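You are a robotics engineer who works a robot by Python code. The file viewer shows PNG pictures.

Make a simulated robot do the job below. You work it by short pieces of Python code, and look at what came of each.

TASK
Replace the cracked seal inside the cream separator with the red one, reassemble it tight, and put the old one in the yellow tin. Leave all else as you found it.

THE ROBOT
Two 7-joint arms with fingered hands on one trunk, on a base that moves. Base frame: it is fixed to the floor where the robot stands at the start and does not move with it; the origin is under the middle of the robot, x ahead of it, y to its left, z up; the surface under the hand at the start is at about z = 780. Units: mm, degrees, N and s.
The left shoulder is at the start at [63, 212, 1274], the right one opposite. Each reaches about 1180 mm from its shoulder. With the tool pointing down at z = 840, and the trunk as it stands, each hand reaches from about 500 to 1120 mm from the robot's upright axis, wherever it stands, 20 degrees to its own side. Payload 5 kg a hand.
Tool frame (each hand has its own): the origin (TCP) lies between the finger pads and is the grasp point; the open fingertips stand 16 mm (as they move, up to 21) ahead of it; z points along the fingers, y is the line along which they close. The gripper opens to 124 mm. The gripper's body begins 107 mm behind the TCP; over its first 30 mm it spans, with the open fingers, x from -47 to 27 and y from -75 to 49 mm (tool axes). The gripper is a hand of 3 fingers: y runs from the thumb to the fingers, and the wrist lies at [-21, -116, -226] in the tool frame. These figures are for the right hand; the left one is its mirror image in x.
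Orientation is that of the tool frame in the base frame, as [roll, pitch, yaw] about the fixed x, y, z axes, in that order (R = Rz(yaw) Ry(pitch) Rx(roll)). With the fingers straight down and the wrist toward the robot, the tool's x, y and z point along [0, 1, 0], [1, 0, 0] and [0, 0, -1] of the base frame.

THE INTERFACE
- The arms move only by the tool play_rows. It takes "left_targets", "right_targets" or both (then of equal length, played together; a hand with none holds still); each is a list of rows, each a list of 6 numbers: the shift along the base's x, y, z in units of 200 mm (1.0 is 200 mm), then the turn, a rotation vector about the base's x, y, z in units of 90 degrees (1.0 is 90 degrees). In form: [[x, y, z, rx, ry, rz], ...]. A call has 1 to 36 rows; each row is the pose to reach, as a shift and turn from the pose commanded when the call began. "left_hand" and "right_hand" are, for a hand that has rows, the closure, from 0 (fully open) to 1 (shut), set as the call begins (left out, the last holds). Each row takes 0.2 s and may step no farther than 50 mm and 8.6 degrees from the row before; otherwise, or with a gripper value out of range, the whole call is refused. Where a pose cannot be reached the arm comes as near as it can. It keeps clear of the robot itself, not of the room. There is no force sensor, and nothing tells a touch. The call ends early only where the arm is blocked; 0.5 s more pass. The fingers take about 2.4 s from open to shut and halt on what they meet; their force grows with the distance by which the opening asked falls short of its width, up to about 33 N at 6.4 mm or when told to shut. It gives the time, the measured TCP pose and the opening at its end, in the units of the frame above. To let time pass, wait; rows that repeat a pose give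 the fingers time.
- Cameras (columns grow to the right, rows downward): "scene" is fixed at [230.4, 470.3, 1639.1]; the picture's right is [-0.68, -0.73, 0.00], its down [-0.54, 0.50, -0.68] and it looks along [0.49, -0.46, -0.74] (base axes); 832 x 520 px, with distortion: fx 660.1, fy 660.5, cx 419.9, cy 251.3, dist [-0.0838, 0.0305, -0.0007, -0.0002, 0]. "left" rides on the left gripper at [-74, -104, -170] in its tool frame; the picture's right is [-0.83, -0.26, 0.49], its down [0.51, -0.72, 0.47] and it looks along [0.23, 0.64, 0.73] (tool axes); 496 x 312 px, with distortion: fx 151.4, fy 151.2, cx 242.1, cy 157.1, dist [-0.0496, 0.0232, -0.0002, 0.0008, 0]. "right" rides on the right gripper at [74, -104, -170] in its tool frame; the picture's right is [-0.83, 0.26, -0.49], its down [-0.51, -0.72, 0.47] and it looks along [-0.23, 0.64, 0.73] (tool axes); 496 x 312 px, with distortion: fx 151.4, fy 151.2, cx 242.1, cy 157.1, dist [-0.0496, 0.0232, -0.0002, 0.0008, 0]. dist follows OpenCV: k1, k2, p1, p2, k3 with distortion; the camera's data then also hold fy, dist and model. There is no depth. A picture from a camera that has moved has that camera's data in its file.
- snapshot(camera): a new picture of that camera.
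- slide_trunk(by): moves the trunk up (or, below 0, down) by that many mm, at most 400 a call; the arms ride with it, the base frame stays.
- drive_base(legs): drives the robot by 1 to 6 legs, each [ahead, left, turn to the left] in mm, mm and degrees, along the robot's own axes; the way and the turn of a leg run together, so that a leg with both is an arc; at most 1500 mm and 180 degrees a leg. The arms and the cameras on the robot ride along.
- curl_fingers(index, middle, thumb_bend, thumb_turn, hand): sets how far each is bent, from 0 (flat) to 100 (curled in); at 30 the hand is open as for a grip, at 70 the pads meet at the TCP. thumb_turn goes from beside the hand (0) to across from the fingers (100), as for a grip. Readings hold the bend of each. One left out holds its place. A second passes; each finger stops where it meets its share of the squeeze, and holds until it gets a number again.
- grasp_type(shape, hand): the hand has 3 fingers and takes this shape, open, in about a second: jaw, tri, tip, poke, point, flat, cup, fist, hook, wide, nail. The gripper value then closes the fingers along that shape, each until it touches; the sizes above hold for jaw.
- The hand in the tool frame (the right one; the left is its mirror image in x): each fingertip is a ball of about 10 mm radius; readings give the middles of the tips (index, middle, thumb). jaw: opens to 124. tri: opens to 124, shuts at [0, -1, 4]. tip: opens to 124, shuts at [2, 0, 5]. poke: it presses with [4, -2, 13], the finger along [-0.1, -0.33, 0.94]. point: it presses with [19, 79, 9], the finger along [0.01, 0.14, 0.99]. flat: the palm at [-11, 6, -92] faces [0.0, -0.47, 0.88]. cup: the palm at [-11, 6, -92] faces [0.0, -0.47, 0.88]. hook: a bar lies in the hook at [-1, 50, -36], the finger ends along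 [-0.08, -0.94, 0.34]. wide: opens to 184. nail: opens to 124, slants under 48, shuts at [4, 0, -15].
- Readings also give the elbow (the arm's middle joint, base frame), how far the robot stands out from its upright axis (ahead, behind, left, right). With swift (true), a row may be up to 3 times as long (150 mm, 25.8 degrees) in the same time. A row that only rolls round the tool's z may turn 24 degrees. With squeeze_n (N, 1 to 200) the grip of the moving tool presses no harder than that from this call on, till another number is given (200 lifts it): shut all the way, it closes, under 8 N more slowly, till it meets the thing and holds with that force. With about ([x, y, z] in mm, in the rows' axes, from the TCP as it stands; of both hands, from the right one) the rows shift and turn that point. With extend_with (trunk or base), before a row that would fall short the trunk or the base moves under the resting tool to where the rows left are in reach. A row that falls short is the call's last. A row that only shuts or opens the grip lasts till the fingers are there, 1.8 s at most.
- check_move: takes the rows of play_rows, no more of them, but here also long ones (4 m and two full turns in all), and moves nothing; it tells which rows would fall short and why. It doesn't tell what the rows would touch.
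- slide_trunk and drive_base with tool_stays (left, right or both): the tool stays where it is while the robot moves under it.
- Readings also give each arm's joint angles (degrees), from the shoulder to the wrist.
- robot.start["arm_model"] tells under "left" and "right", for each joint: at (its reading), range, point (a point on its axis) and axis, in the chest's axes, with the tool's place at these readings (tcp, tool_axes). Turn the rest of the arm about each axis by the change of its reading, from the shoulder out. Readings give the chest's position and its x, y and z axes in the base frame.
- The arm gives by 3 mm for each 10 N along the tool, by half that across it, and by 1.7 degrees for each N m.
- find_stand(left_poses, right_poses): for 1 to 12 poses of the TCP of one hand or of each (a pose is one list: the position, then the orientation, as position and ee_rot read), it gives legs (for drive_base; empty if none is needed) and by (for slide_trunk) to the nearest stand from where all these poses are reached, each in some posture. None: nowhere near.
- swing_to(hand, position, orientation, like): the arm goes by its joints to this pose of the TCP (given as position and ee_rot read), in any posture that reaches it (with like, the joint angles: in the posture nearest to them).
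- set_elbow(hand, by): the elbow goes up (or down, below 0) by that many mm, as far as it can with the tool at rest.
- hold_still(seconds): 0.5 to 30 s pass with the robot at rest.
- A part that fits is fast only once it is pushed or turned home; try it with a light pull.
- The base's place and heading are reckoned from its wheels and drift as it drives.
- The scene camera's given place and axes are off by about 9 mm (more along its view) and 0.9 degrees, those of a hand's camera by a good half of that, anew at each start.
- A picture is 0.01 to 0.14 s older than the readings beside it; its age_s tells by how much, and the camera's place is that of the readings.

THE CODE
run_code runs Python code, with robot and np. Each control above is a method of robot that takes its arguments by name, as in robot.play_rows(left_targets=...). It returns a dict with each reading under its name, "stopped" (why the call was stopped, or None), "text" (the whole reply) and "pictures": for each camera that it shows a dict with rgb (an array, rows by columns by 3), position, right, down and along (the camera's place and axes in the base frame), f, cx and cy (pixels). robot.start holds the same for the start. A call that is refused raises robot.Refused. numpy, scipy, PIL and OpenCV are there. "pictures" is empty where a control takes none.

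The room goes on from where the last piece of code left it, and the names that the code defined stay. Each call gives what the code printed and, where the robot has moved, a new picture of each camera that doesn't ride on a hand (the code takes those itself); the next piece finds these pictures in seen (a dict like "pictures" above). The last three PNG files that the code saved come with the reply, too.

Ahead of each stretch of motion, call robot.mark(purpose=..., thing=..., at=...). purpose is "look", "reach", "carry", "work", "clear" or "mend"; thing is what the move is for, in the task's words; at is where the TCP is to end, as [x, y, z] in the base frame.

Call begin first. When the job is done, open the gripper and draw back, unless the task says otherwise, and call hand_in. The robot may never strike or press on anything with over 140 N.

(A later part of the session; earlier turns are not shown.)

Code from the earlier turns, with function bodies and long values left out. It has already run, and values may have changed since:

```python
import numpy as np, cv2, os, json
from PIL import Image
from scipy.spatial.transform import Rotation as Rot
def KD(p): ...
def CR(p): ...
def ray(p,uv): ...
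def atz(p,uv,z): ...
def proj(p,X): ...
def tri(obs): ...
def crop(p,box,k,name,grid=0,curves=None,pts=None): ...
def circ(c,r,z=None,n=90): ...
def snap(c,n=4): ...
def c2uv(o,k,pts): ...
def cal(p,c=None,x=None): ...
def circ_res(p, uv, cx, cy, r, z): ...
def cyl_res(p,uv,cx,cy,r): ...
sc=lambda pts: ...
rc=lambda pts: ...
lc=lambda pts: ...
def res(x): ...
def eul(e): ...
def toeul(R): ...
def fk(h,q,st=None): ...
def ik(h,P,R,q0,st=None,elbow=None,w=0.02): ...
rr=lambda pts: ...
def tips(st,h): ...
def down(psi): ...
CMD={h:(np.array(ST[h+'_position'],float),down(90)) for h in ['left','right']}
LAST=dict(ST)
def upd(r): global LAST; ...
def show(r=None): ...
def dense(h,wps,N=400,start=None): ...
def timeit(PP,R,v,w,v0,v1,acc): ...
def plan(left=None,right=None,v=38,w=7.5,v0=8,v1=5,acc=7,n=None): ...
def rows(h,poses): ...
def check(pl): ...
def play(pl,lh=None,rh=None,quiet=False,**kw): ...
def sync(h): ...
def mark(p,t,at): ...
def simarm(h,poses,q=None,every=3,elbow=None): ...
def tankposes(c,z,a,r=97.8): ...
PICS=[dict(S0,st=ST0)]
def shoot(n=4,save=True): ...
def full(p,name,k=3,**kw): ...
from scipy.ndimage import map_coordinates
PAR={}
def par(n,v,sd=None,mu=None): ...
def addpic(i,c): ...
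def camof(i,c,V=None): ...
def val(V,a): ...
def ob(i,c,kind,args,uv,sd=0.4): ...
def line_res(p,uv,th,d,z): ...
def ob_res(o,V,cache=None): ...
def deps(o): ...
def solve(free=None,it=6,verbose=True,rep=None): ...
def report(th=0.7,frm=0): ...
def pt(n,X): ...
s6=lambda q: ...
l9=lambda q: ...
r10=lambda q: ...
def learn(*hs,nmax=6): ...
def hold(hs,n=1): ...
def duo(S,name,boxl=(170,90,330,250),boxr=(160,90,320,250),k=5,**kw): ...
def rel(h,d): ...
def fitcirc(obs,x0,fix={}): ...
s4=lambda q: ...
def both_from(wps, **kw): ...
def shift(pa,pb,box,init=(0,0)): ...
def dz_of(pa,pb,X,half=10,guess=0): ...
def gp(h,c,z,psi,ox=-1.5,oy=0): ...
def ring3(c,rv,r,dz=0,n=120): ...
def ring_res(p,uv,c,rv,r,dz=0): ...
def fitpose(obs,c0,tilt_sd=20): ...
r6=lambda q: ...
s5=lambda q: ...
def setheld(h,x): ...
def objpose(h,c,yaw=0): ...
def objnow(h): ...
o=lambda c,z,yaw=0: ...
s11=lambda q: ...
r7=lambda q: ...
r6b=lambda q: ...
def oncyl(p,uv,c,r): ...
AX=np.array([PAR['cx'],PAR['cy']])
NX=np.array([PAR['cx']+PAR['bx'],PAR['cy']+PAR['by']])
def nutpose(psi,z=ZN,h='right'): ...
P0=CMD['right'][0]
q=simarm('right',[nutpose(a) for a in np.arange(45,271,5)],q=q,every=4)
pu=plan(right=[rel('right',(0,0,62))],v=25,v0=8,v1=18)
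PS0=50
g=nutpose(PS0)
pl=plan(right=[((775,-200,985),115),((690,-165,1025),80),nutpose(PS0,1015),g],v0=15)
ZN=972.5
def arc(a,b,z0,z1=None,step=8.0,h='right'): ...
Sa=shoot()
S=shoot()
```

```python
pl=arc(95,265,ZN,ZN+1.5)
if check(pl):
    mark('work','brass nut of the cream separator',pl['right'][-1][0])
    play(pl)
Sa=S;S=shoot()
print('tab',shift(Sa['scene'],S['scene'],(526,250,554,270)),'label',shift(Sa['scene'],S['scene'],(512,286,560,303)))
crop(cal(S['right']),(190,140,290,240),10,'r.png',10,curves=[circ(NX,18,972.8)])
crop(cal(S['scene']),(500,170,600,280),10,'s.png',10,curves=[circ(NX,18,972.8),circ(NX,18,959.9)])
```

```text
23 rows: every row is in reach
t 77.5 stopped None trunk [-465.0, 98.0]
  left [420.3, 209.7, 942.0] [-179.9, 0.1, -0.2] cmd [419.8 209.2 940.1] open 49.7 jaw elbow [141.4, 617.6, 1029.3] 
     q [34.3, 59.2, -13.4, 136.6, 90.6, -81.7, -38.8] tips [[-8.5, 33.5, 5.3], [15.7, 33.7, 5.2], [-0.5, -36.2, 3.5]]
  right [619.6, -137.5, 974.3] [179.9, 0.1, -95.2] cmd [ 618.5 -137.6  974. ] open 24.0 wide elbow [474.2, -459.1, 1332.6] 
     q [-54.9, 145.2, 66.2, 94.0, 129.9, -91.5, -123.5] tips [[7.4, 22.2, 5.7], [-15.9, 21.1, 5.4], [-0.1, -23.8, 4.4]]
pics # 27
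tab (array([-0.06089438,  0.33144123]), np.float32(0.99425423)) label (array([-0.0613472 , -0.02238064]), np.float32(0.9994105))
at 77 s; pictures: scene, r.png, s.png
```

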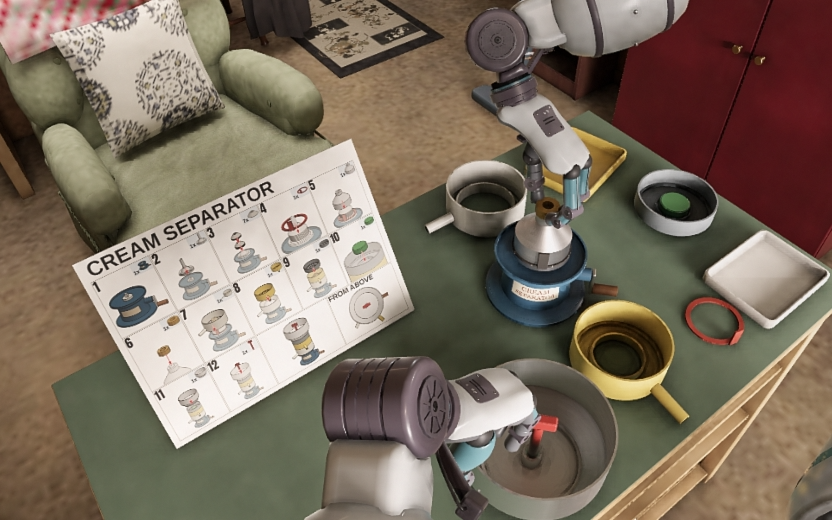

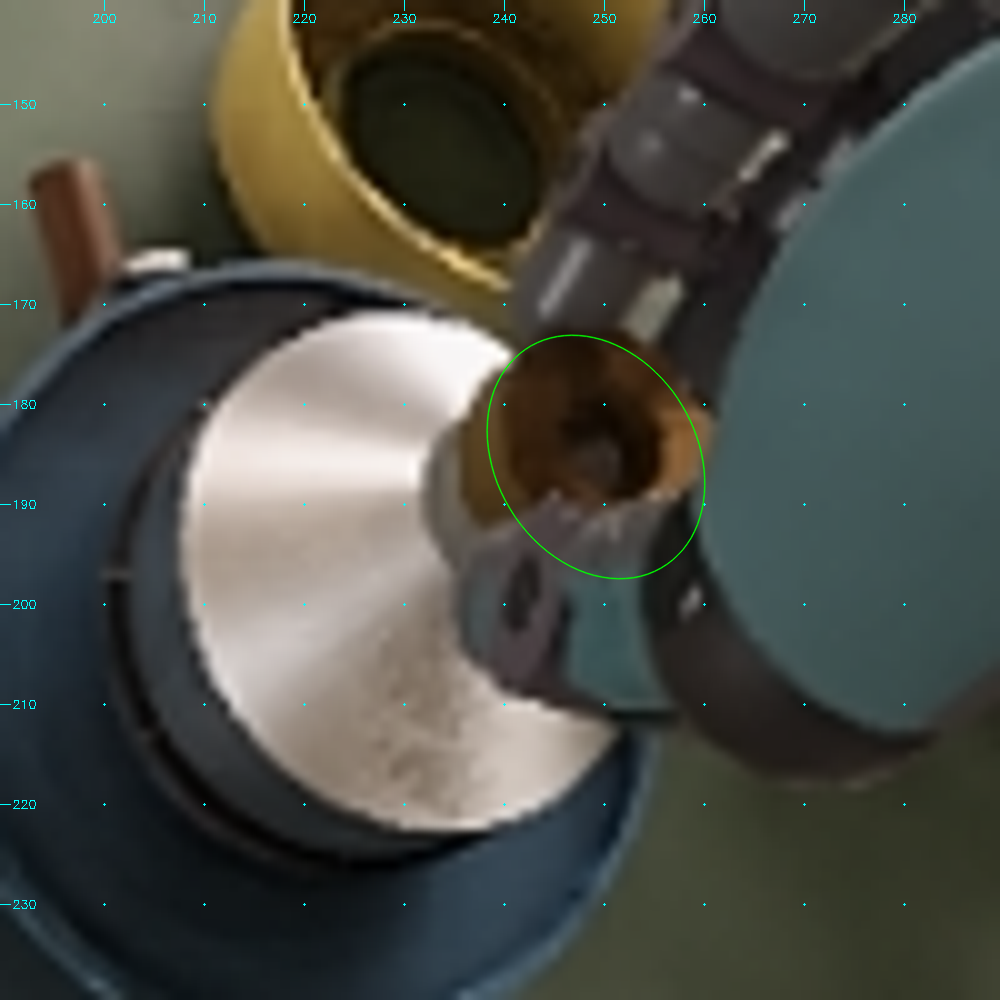

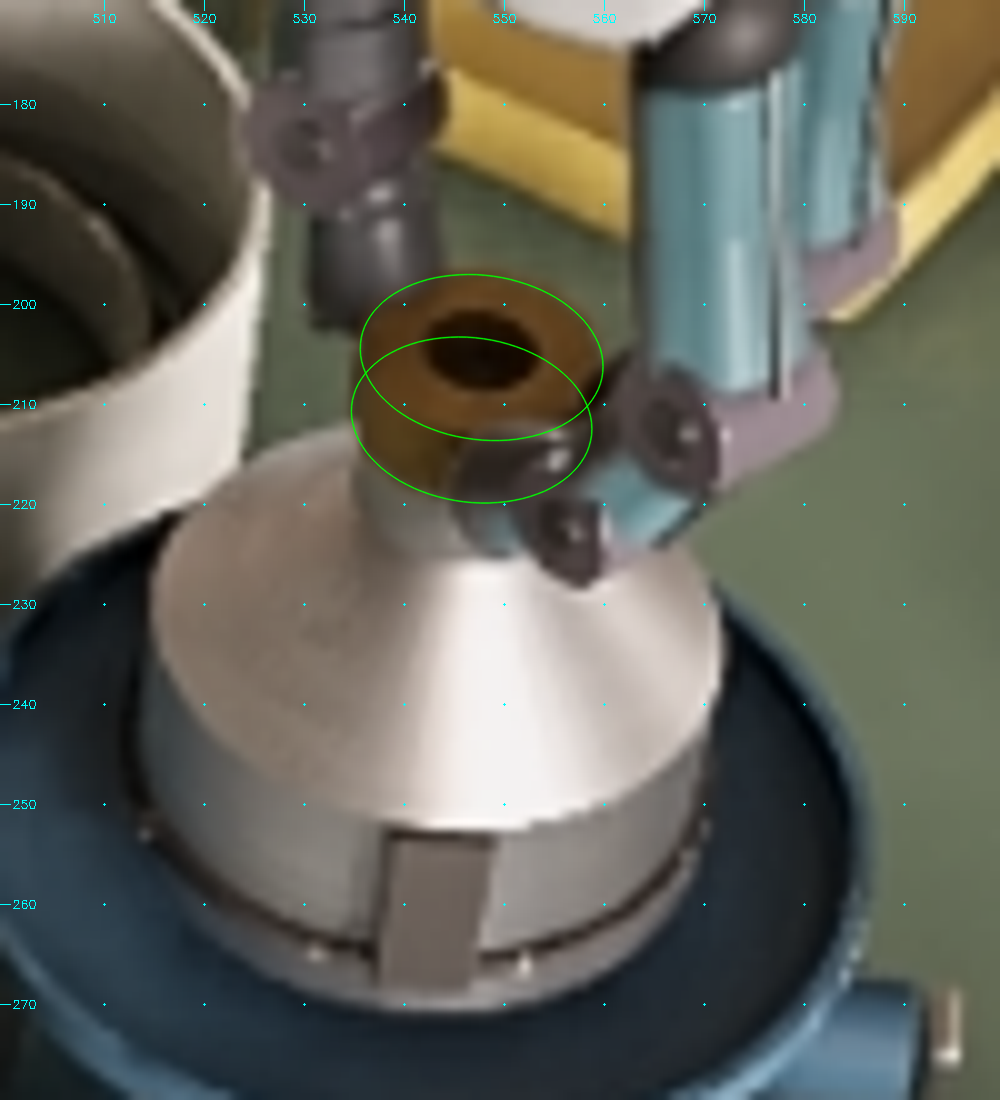

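```python
def rewind(a,b,z,op=0.70,h='right'):
    P=CMD[h][0].copy(); L=abs(b-a); sp=[]; s_=0
    while s_<L-1e-6:
        v=min(17,4+1.7*np.sqrt(2*s_),4+1.7*np.sqrt(2*(L-s_))); s_+=v; sp.append(s_)
    u=np.array(sp)/sp[-1]
    pl={h:[(P,CMD[h][1])]*2+[(P,down(a+(b-a)*t)) for t in u]+[nutpose(b,z,h)]}
    return play(pl,rh=op,quiet=True)
def grip(sq,h='right',maxw=40):
    k='rh' if h=='right' else 'lh'
    play(hold([h]),quiet=True,squeeze_n=sq,**{k:1})
    if LAST[h+'_opening']>maxw: play(hold([h]),quiet=True,**{k:1})
    print('gripped',LAST[h+'_opening'],LAST[h+'_fingertips'])
mark('work','brass nut of the cream separator',nutpose(265,ZN+3)[0])
rewind(265,50,ZN+1.5); print(LAST['stopped'],LAST['right_opening'],LAST['right_position'],LAST['right_ee_rot'])
Sb=shoot()
grip(25)
pl=arc(50,265,ZN+1.5,ZN+4.5)
if check(pl): play(pl)
Sa=S;S=shoot()
print('tab',shift(Sa['scene'],S['scene'],(526,250,554,270)),'nut',shift(Sa['scene'],S['scene'],(540,198,556,211)),'hood',shift(Sa['scene'],S['scene'],(510,225,535,255)))
crop(cal(Sb['scene']),(500,170,600,280),8,'s0.png',10,curves=[circ(NX,18,972.8),circ(NX,18,959.9)])
crop(cal(S['right']),(190,140,290,240),10,'r.png',10,curves=[circ(NX,18,972.8)])
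crop(cal(S['scene']),(500,170,600,280),10,'s.png',10,curves=[circ(NX,18,972.8),circ(NX,18,959.9)])
```

```text
None 54.0 [620.0, -133.4, 976.5] [-180.0, 0.0, 50.1]
pics # 28
gripped 26.9 [[8.3, 22.0, 5.7], [-14.6, 21.9, 4.3], [-0.2, -26.7, 3.3]]
29 rows: right hand would fall short: row 24, 25, 26, 27, 28, 29 (row 24: joint 2, 6 at its end (1 is at the shoulder); short by 2.0 mm and 129.0 degrees; another posture of the arm reaches the last pose; with extend_with the robot looks for a place from which the rows are in reach)
pics # 29
tab (array([-0.07802819, -0.10169871]), np.float32(0.9976437)) nut (array([ 2.59723509, -5.9517872 ]), np.float32(0.55499923)) hood (array([0.01286589, 0.09677435]), np.float32(0.99847746))
at 85 s; pictures: scene, s0.png, r.png, s.png
```

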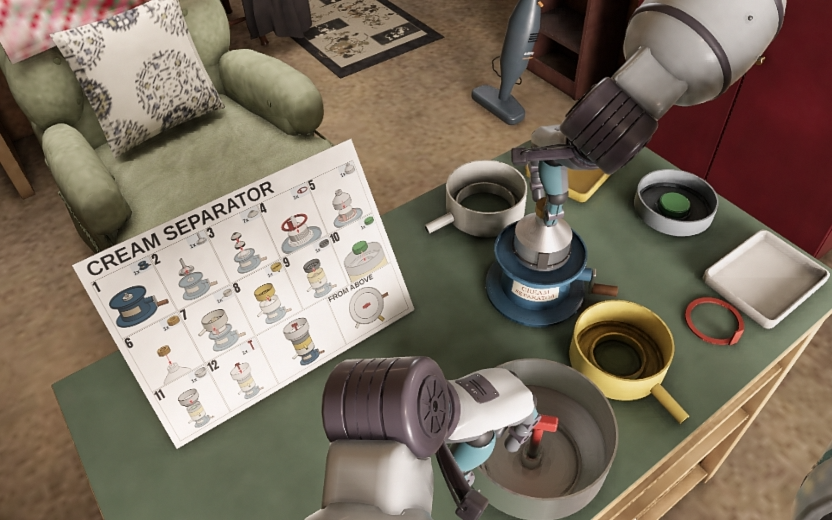

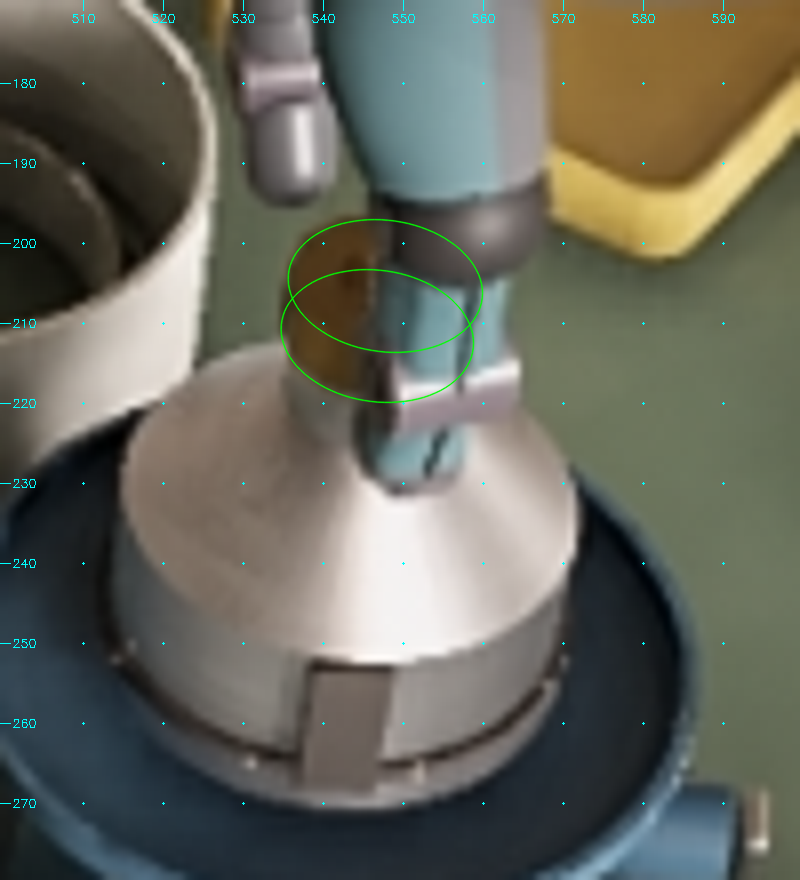

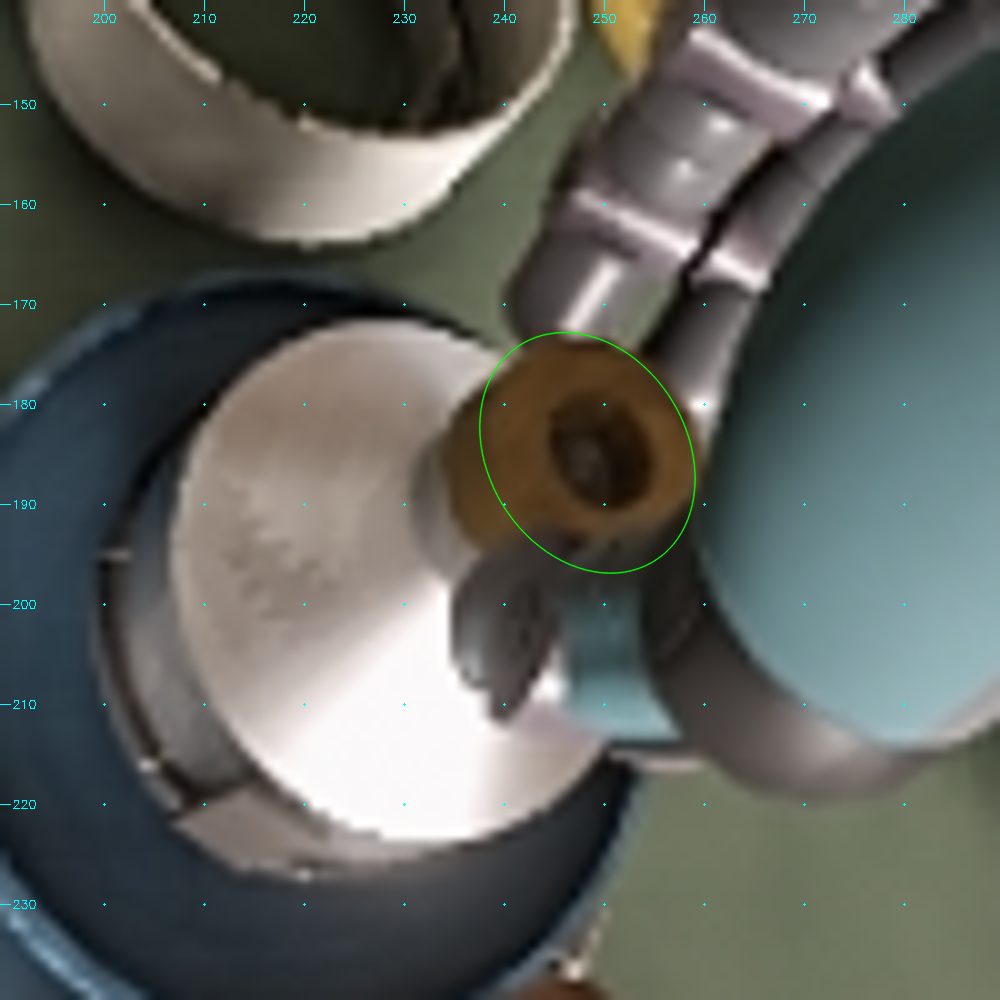

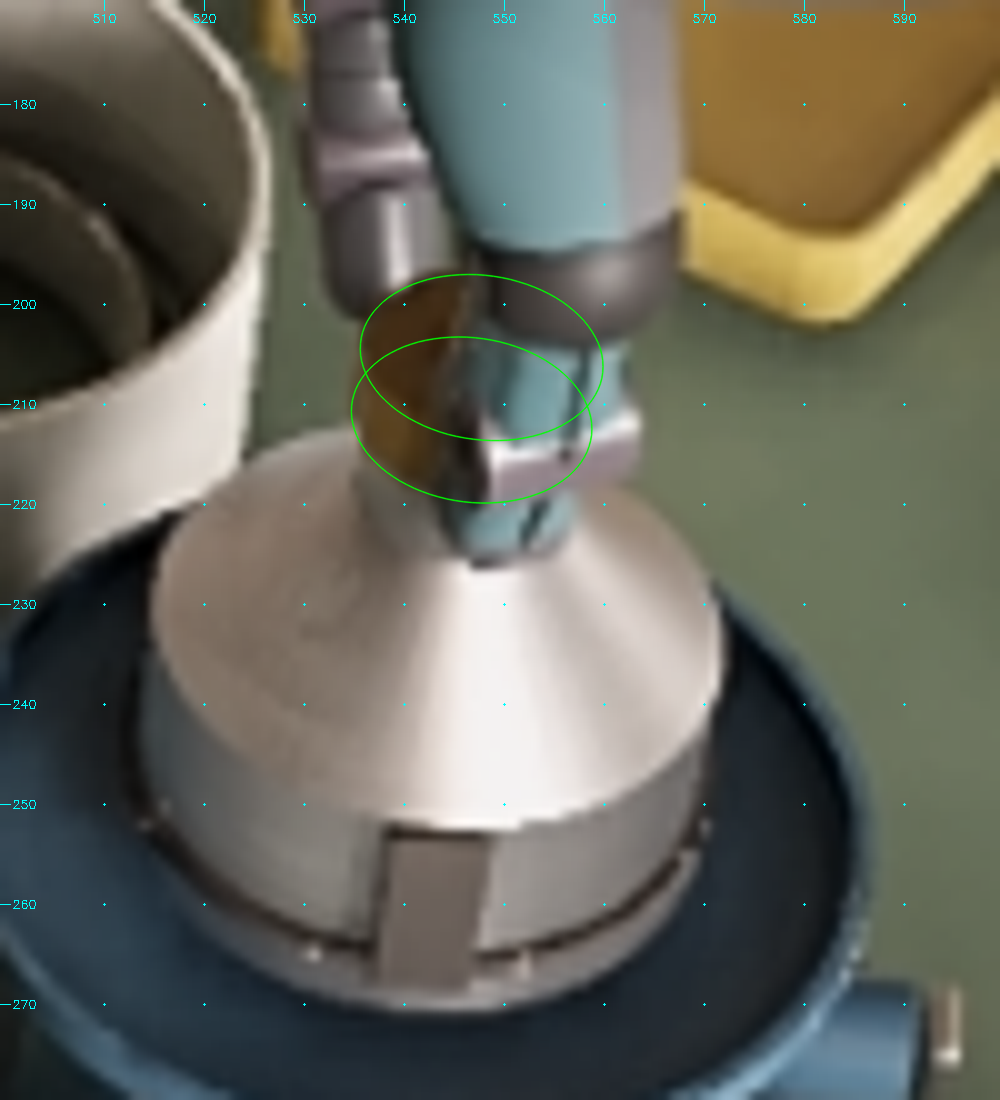

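```python
def rows(h,poses):
    P0,R0=CMD[h]; out=[]; prev=np.zeros(3)
    for P,R in poses:
        v=np.degrees(Rot.from_matrix(R@R0.T).as_rotvec()); a=np.linalg.norm(v)
        if a>1e-6:
            alt=v*(a-360)/a
            if np.linalg.norm(alt-prev)<np.linalg.norm(v-prev): v=alt
        prev=v; out.append([float(x) for x in np.r_[(P-P0)/200,v/90]])
    return out
pl=arc(50,265,ZN+1.5,ZN+4.5)
if check(pl): play(pl)
Sa=PICS[27];S=shoot()
print('tab',shift(Sa['scene'],S['scene'],(526,250,554,270)),'nut',shift(Sa['scene'],S['scene'],(540,198,556,211)),'hood',shift(Sa['scene'],S['scene'],(510,225,535,255)))
crop(cal(S['right']),(190,140,290,240),10,'r.png',10,curves=[circ(NX,18,972.8)])
crop(cal(S['scene']),(500,170,600,280),10,'s.png',10,curves=[circ(NX,18,972.8),circ(NX,18,959.9)])
```

```text
29 rows: every row is in reach
t 91.0 stopped None trunk [-465.0, 98.0]
  left [420.1, 209.6, 942.1] [-179.9, 0.0, -0.2] cmd [419.8 209.2 940.1] open 49.7 jaw elbow [141.6, 619.4, 1030.8] 
     q [34.2, 59.5, -13.7, 136.5, 90.6, -81.3, -38.9] tips [[-8.5, 33.5, 5.3], [15.7, 33.7, 5.2], [-0.5, -36.2, 3.5]]
  right [619.1, -137.9, 976.6] [179.6, 0.3, -94.9] cmd [ 618.5 -137.6  977. ] open 24.4 wide elbow [470.4, -460.9, 1332.1] 
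     q [-55.2, 145.2, 66.5, 93.8, 130.0, -91.8, -123.8] tips [[8.5, 20.7, 4.9], [-14.6, 20.7, 4.0], [-0.5, -25.5, 3.5]]
pics # 30
tab (array([ 0.04858576, -0.13724957]), np.float32(0.9974959)) nut (array([ 0.03577379, -0.70479142]), np.float32(0.9925815)) hood (array([-0.07811189, -0.0991845 ]), np.float32(0.9979931))
at 91 s; pictures: scene, r.png, s.png
```

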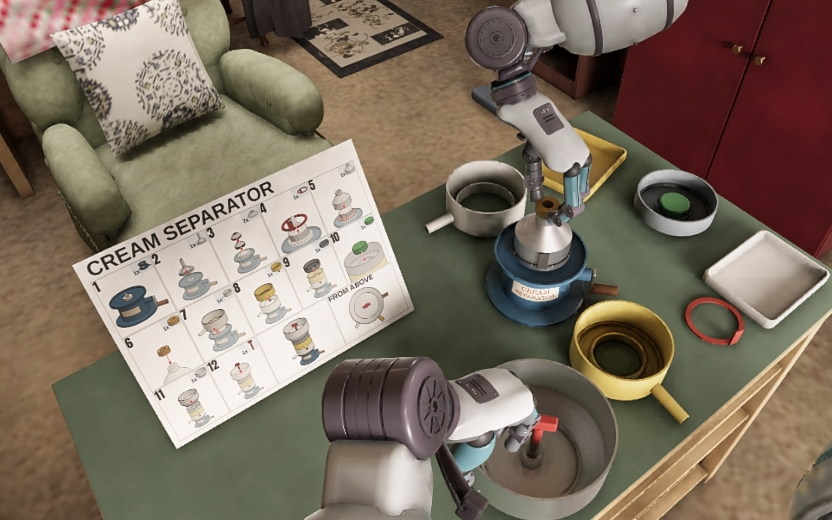

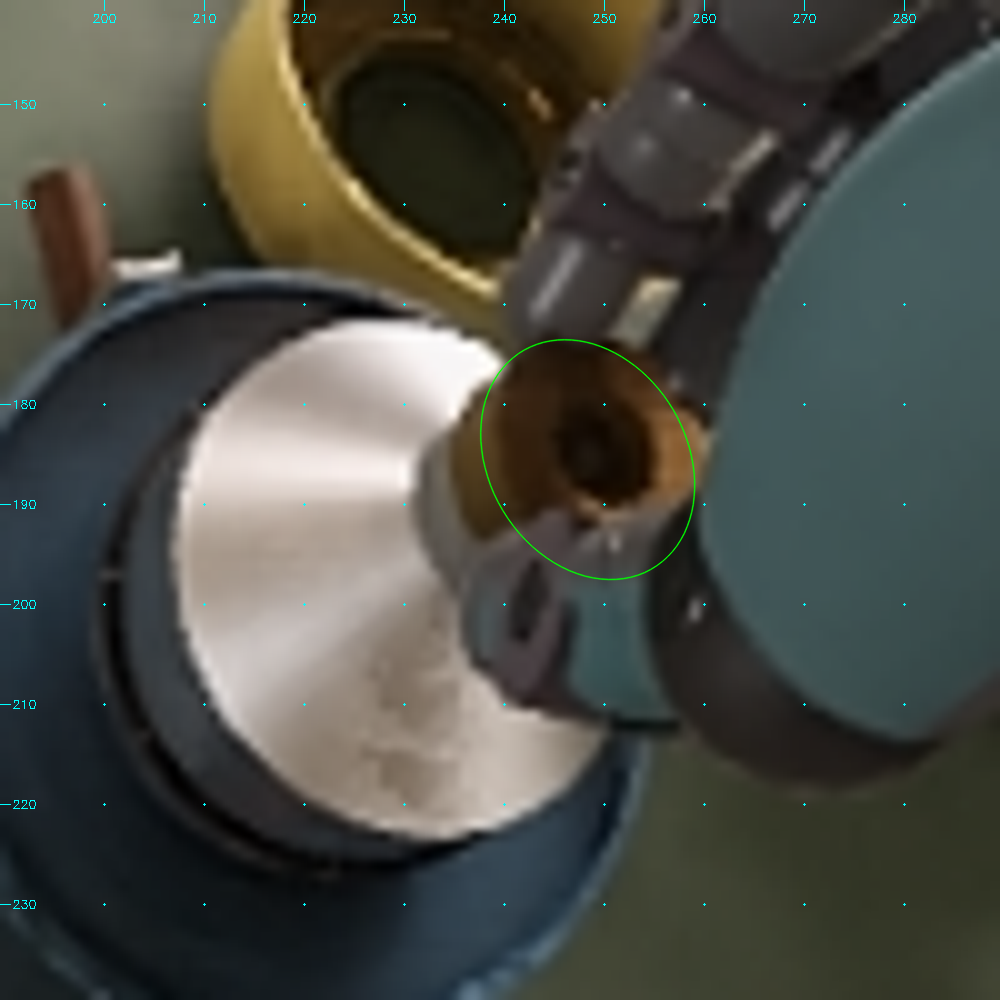

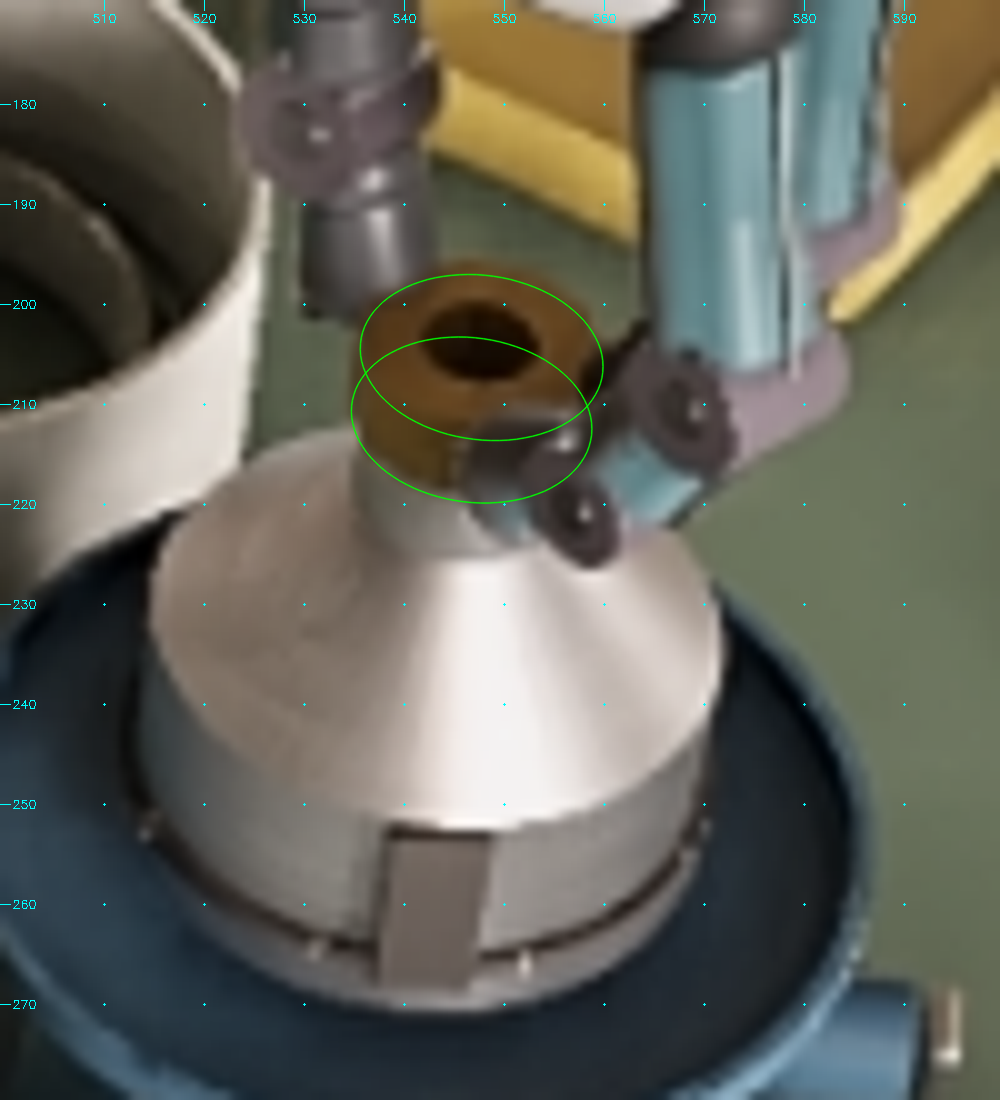

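```python
mark('work','brass nut of the cream separator',CMD['right'][0]+[0,0,4])
play({'right':[rel('right',(0,0,2)),rel('right',(0,0,4))]})
Sa=S;S=shoot()
print('tab',shift(Sa['scene'],S['scene'],(526,250,554,270)),'nut',shift(Sa['scene'],S['scene'],(540,198,556,210)),'hood',shift(Sa['scene'],S['scene'],(510,225,535,255)))
crop(cal(S['scene']),(500,170,600,280),10,'s.png',10,curves=[circ(NX,18,972.8),circ(NX,18,959.9)])
```

```text
t 91.7 stopped None trunk [-465.0, 98.0]
  left [420.6, 209.3, 942.1] [-179.9, 0.1, -0.2] cmd [419.8 209.2 940.1] open 49.7 jaw elbow [141.6, 619.4, 1030.8] 
     q [34.2, 59.5, -13.7, 136.5, 90.6, -81.3, -38.9] tips [[-8.5, 33.5, 5.3], [15.7, 33.7, 5.2], [-0.5, -36.2, 3.5]]
  right [619.2, -138.6, 977.6] [179.7, 0.2, -94.9] cmd [ 618.5 -137.6  981. ] open 24.3 wide elbow [472.3, -459.3, 1331.4] 
     q [-55.1, 145.2, 66.5, 93.9, 129.9, -91.9, -123.6] tips [[8.5, 20.7, 4.9], [-15.1, 22.3, 4.5], [-0.5, -25.5, 3.5]]
pics # 31
tab (array([-0.10470561, -0.17083183]), np.float32(0.996288)) nut (array([ 0.07028626, -0.17038552]), np.float32(0.9977254)) hood (array([ 0.01858198, -0.0235773 ]), np.float32(0.9989435))
at 92 s; pictures: scene, s.png
```

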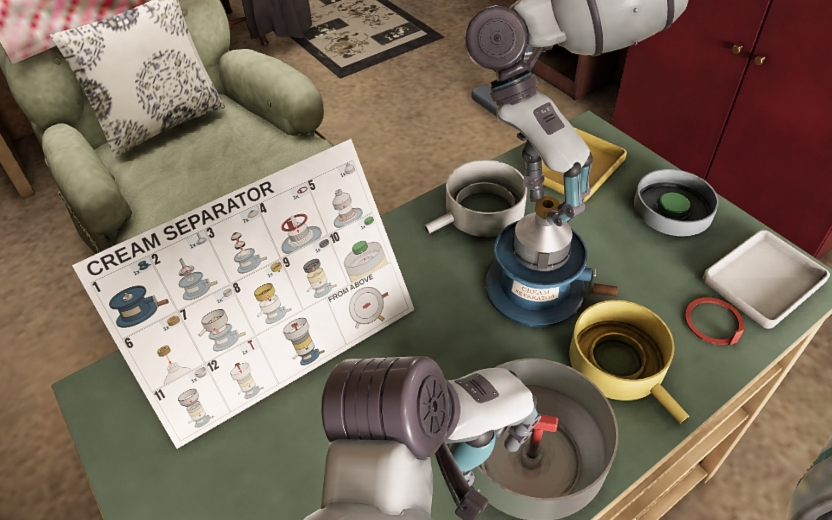

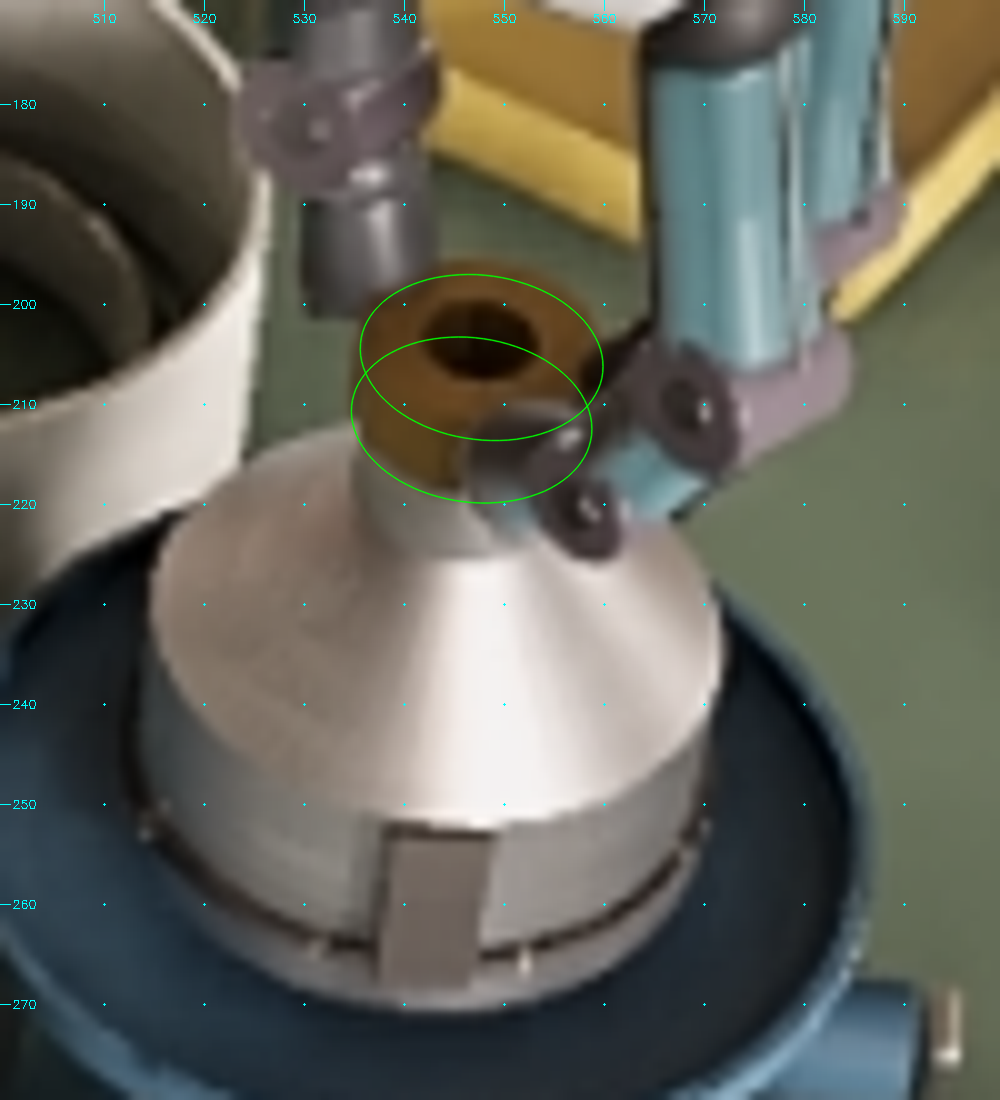

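```python
def rewind(a,b,z,op=0.70,h='right'):
    P=CMD[h][0].copy(); P[2]=z; L=abs(b-a); sp=[]; s_=0
    while s_<L-1e-6:
        v=min(17,4+1.7*np.sqrt(2*s_),4+1.7*np.sqrt(2*(L-s_))); s_+=v; sp.append(s_)
    u=np.array(sp)/sp[-1]
    pl={h:[(P,CMD[h][1])]*2+[(P,down(a+(b-a)*t)) for t in u]+[nutpose(b,z,h)]}
    return play(pl,rh=op,quiet=True)
def stroke_up(z):
    pl=arc(50,265,z,z+2)
    n=len(pl['right'])
    pl['right']=[(P+[0,0,3*max(0,(k-(n-6))/5)],R) for k,(P,R) in enumerate(pl['right'])]
    return pl
mark('work','brass nut of the cream separator',nutpose(265,ZN+7)[0])
rewind(265,50,ZN+2.0); grip(25)
pl=stroke_up(ZN+2.0)
if check(pl): play(pl)
Sa=S;S=shoot()
print('tab',shift(Sa['scene'],S['scene'],(526,250,554,270)),'nut',shift(Sa['scene'],S['scene'],(540,198,556,209)),'hood',shift(Sa['scene'],S['scene'],(510,225,535,255)))
crop(cal(S['scene']),(500,170,600,280),10,'s.png',10,curves=[circ(NX,18,972.8),circ(NX,18,959.9)])
```

```text
gripped 30.8 [[9.6, 23.8, 3.5], [-15.9, 21.4, 3.9], [0.3, -24.9, 2.9]]
29 rows: every row is in reach
t 104.4 stopped None trunk [-465.0, 98.0]
  left [420.4, 209.5, 942.2] [-179.9, 0.0, -0.2] cmd [419.8 209.2 940.1] open 49.7 jaw elbow [144.7, 619.0, 1031.1] 
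     q [33.7, 59.4, -13.9, 136.3, 90.2, -81.1, -39.2] tips [[-8.5, 33.5, 5.3], [15.7, 33.7, 5.2], [-0.5, -36.2, 3.5]]
  right [618.0, -139.7, 977.9] [180.0, 0.0, -95.0] cmd [ 618.5 -137.6  979.5] open 27.1 wide elbow [469.5, -456.5, 1331.0] 
     q [-56.0, 145.1, 66.9, 93.8, 129.3, -92.0, -123.4] tips [[9.9, 23.1, 4.8], [-15.2, 21.6, 4.2], [1.5, -24.1, 3.2]]
pics # 32
tab (array([-0.21619519, -0.62011187]), np.float32(0.9887619)) nut (array([ 1.89566036, -1.18839737]), np.float32(0.9955148)) hood (array([ 0.71213506, -0.75560362]), np.float32(0.99271035))
at 104 s; pictures: scene, s.png
```

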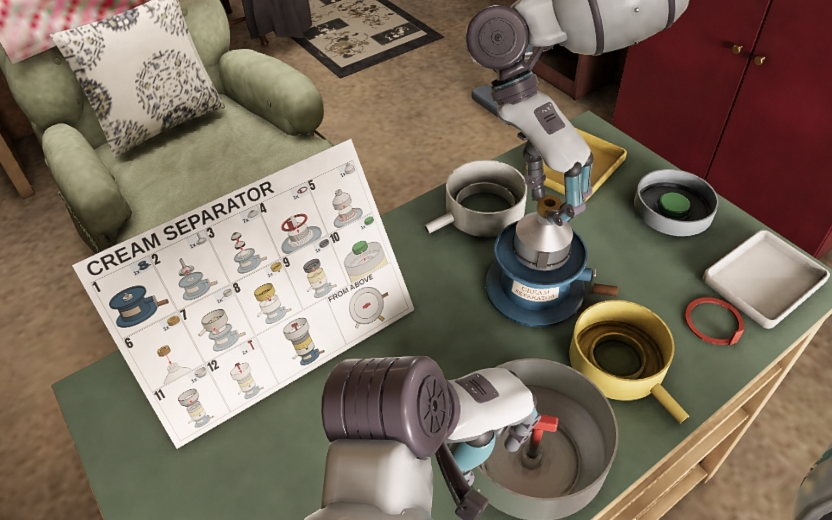

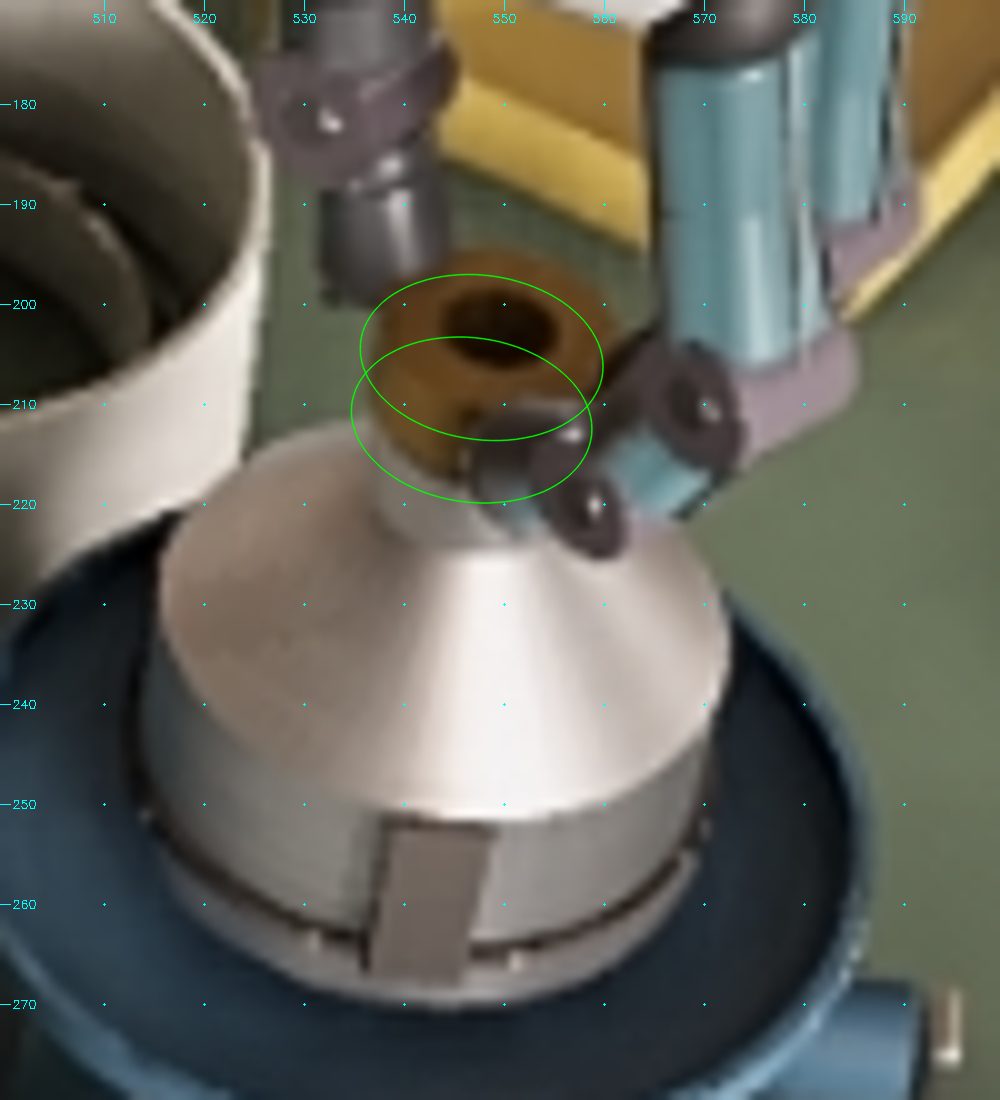

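```python
def sheet(items,name,cols=3):
    ims=[]
    for p,box,k,kw in items:
        crop(p,box,k,'_a.png',**kw); ims.append(Image.open('_a.png').copy())
    os.remove('_a.png')
    w=max(i.width for i in ims); h_=max(i.height for i in ims)
    im=Image.new('RGB',(w*cols,h_*((len(ims)+cols-1)//cols)))
    for k,i in enumerate(ims): im.paste(i,(w*(k%cols),h_*(k//cols)))
    im.save(name)
def gam(p,g=0.6):
    q=dict(p); q['rgb']=(255*(p['rgb']/255.)**g).astype(np.uint8); return q
sheet([(gam(PICS[i]['right']),(225,163,270,208),12,dict(grid=10)) for i in (24,28,26,27,31,32)],'a.png')
def snapedge(p,c3,srch=2.0,minstr=8):
    uv=proj(p,c3); t=np.gradient(uv,axis=0); t/=np.linalg.norm(t,axis=1)[:,None]; n=np.c_[t[:,1],-t[:,0]]
    im=cv2.GaussianBlur(p['rgb'].astype(np.float32),(0,0),0.5); s_=np.arange(-srch-1,srch+1.01,0.1); out=[]
    for a,b,tt in zip(uv,n,t):
        if not(3<a[0]<im.shape[1]-3 and 3<a[1]<im.shape[0]-3): continue
        pr=0
        for w in (-1,0,1):
            xy=a+w*tt+s_[:,None]*b
            pr=pr+np.stack([map_coordinates(im[...,k],[xy[:,1],xy[:,0]],order=3,prefilter=False) for k in range(3)],-1)/3
        g=np.linalg.norm(pr[10:]-pr[:-10],axis=1); ss=s_[5:-5]; m=np.abs(ss)<=srch
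        k=np.argmax(np.where(m,g,0))
        if g[k]>minstr and abs(ss[k])<srch-0.05: out.append(a+ss[k]*b)
    return np.array(out)
def arc3(c,r,z,a0,a1,n=12):
    t=np.radians(np.linspace(a0,a1,n)); return np.c_[c[0]+r*np.cos(t),c[1]+r*np.sin(t),np.full(n,z)]
sheet([(cal(PICS[i]['right']),(160,155,270,260),7,dict(grid=10,curves=[circ(AX,PAR['Rb'],PAR['zt']+1),circ(AX,73.5,PAR['z_pl'])])) for i in (24,26,27,32)],'b.png',2)
```

```text
at 104 s; pictures: a.png, b.png
```

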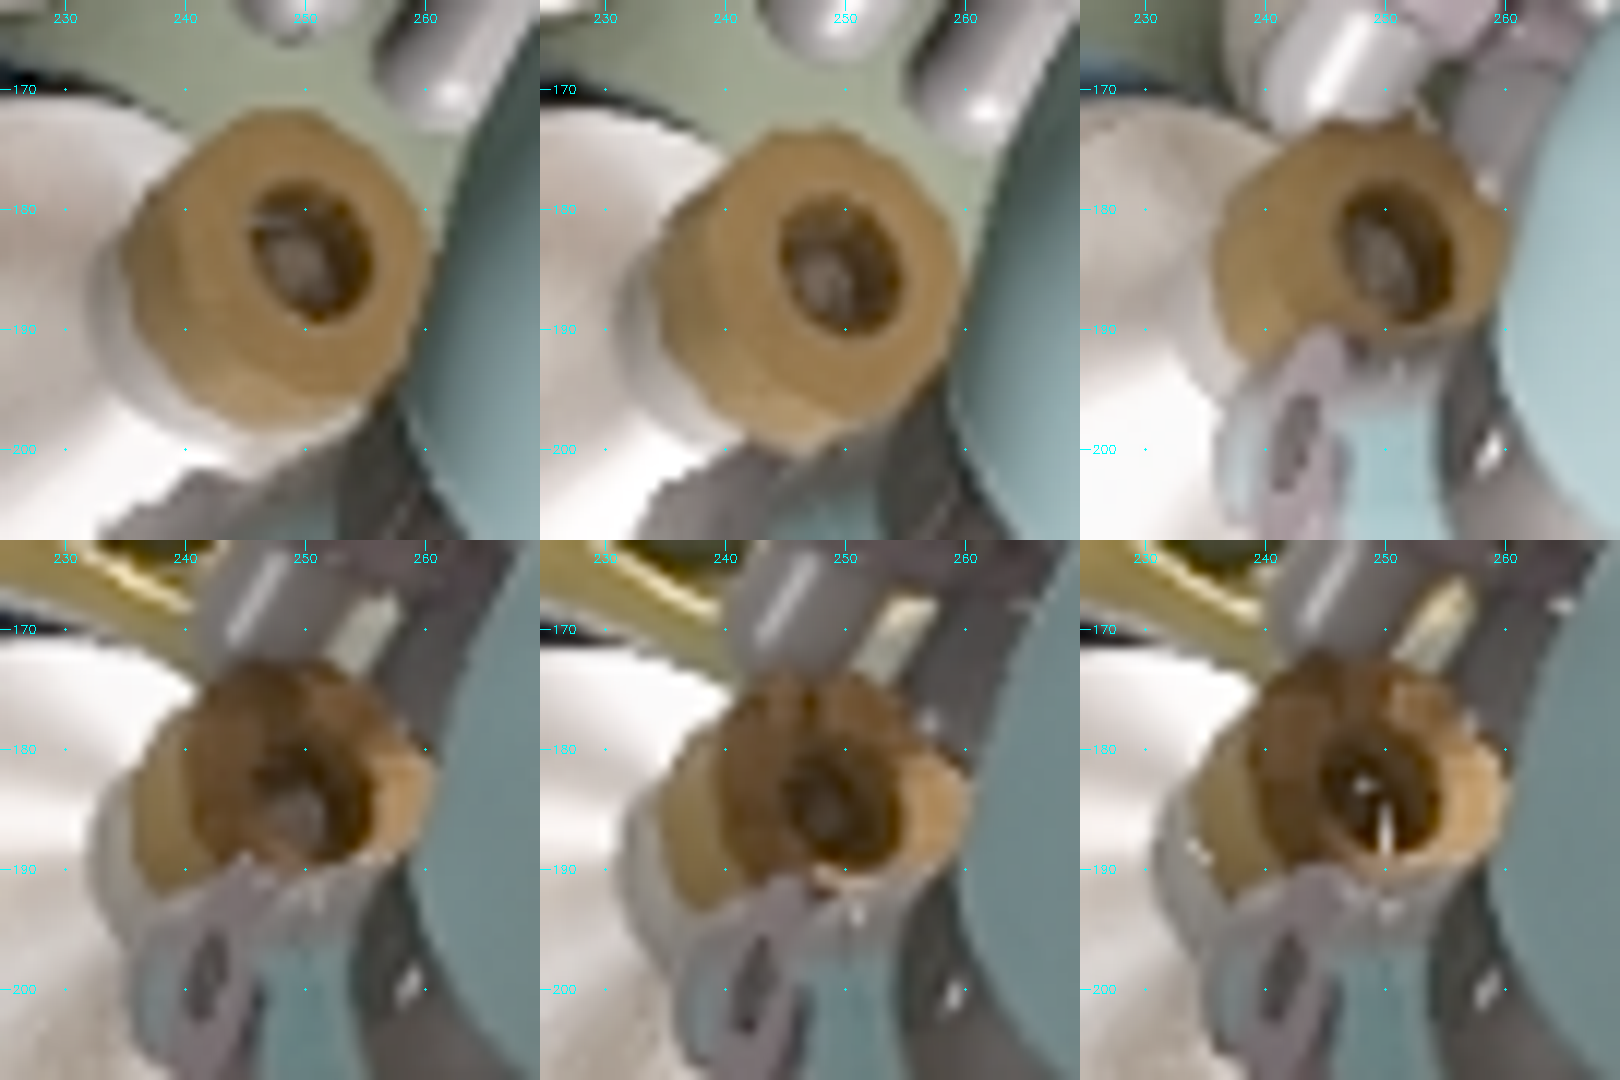

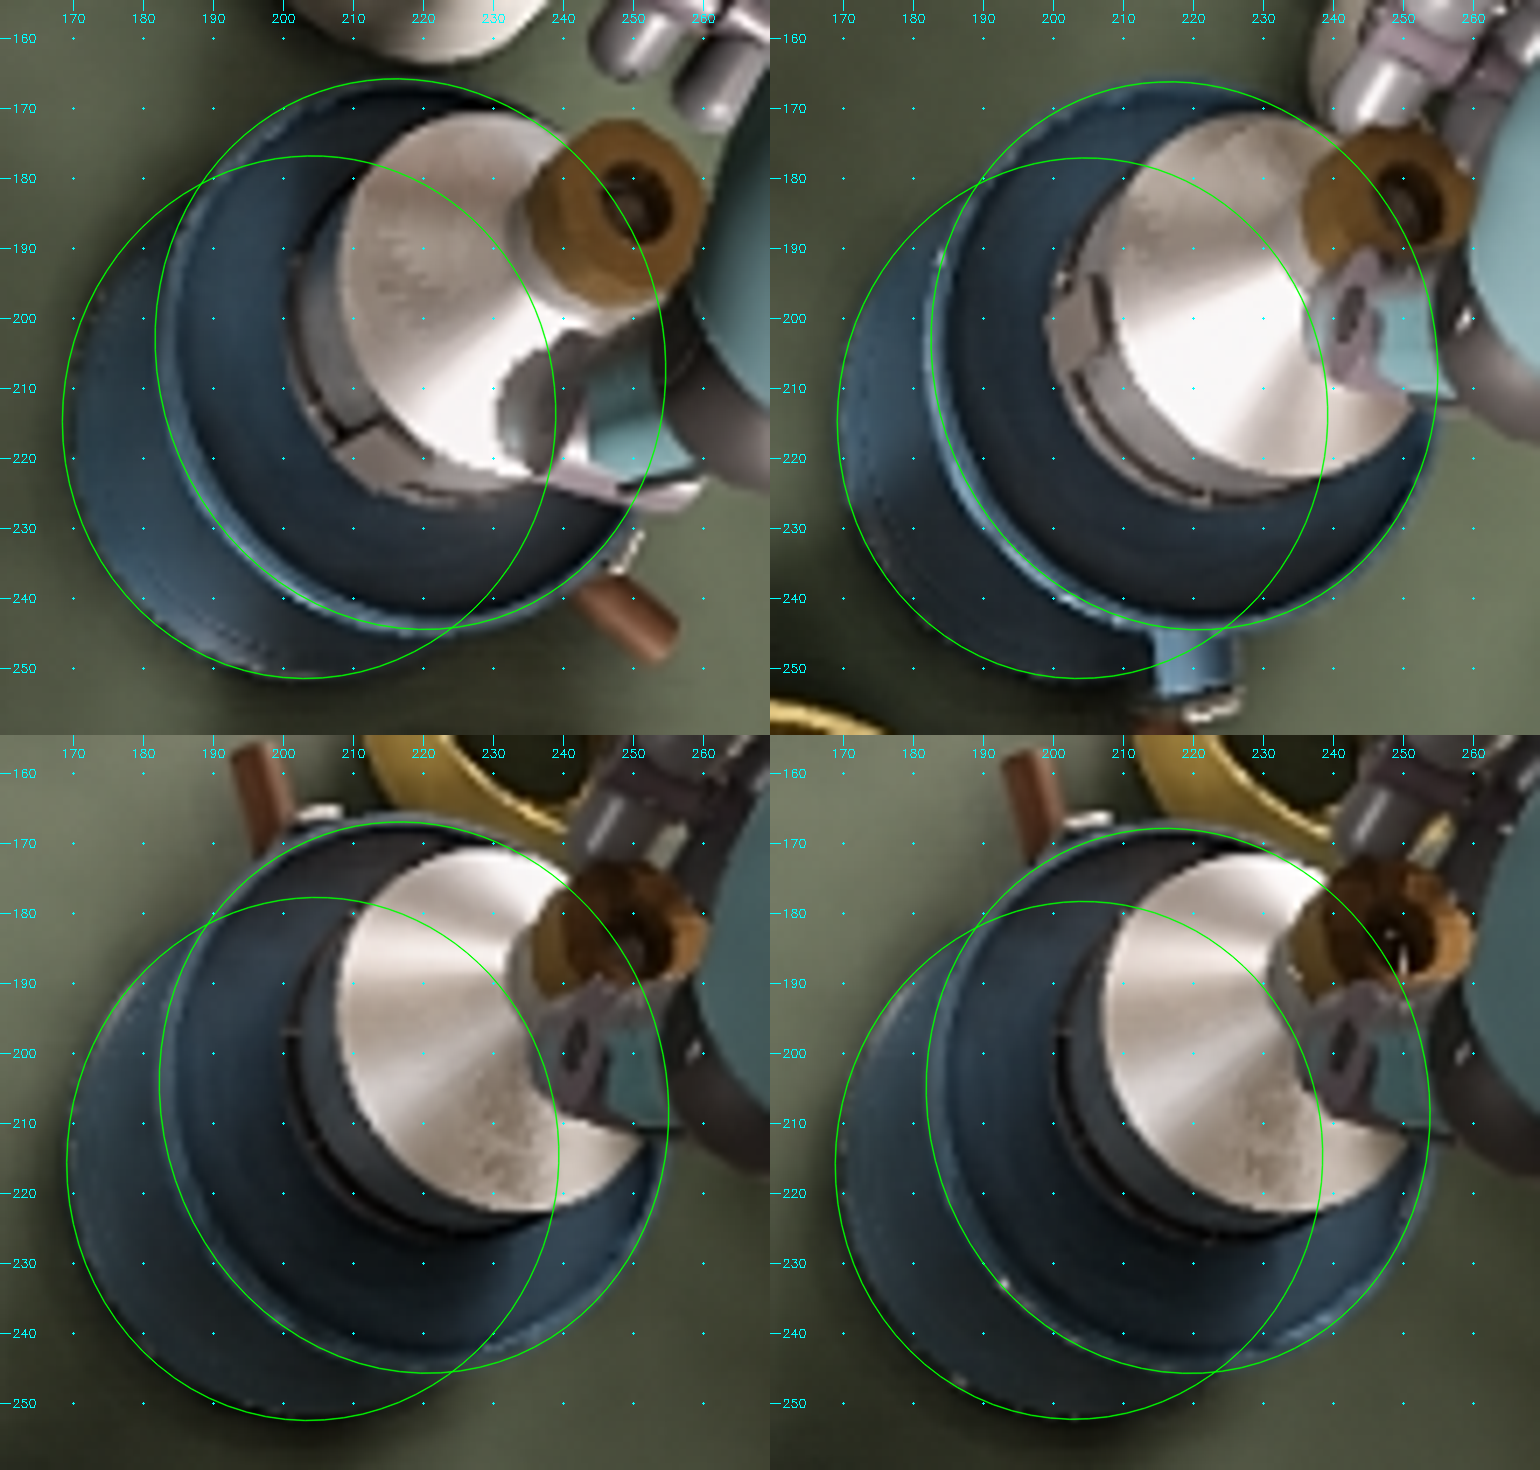

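```python
play({'right':[rel('right',(0.6,0.8,2)),rel('right',(1.2,1.5,4))]})
Sa=PICS[31];S=shoot()
print('tab',shift(Sa['scene'],S['scene'],(526,250,554,270)),'nut',shift(Sa['scene'],S['scene'],(540,198,556,209)),'hood',shift(Sa['scene'],S['scene'],(510,225,535,255)))
sheet([(gam(PICS[i]['right']),(215,158,275,218),9,dict(grid=10)) for i in (32,33)],'a.png',2)
crop(cal(S['scene']),(500,170,600,280),10,'s.png',10,curves=[circ(NX,18,972.8),circ(NX,18,959.9)])
```

```text
t 105.3 stopped None trunk [-465.0, 98.0]
  left [420.3, 209.5, 942.0] [-179.9, 0.1, -0.2] cmd [419.8 209.2 940.1] open 49.7 jaw elbow [144.7, 619.0, 1031.1] 
     q [33.7, 59.4, -14.0, 136.3, 90.2, -81.1, -39.3] tips [[-8.5, 33.5, 5.3], [15.7, 33.7, 5.2], [-0.5, -36.2, 3.5]]
  right [618.8, -136.7, 981.9] [179.9, 0.0, -94.9] cmd [ 619.7 -136.1  983.5] open 27.1 wide elbow [471.7, -455.7, 1335.7] 
     q [-55.8, 145.3, 67.0, 93.6, 129.6, -92.3, -123.3] tips [[9.9, 23.1, 4.8], [-15.2, 21.6, 4.2], [1.5, -24.1, 3.2]]
pics # 33
tab (array([-0.14027579, -2.25309854]), np.float32(0.9747065)) nut (array([ 1.01108124, -2.89117772]), np.float32(0.9944225)) hood (array([ 0.40530676, -1.00734878]), np.float32(0.9843888))
at 105 s; pictures: scene, a.png, s.png
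```

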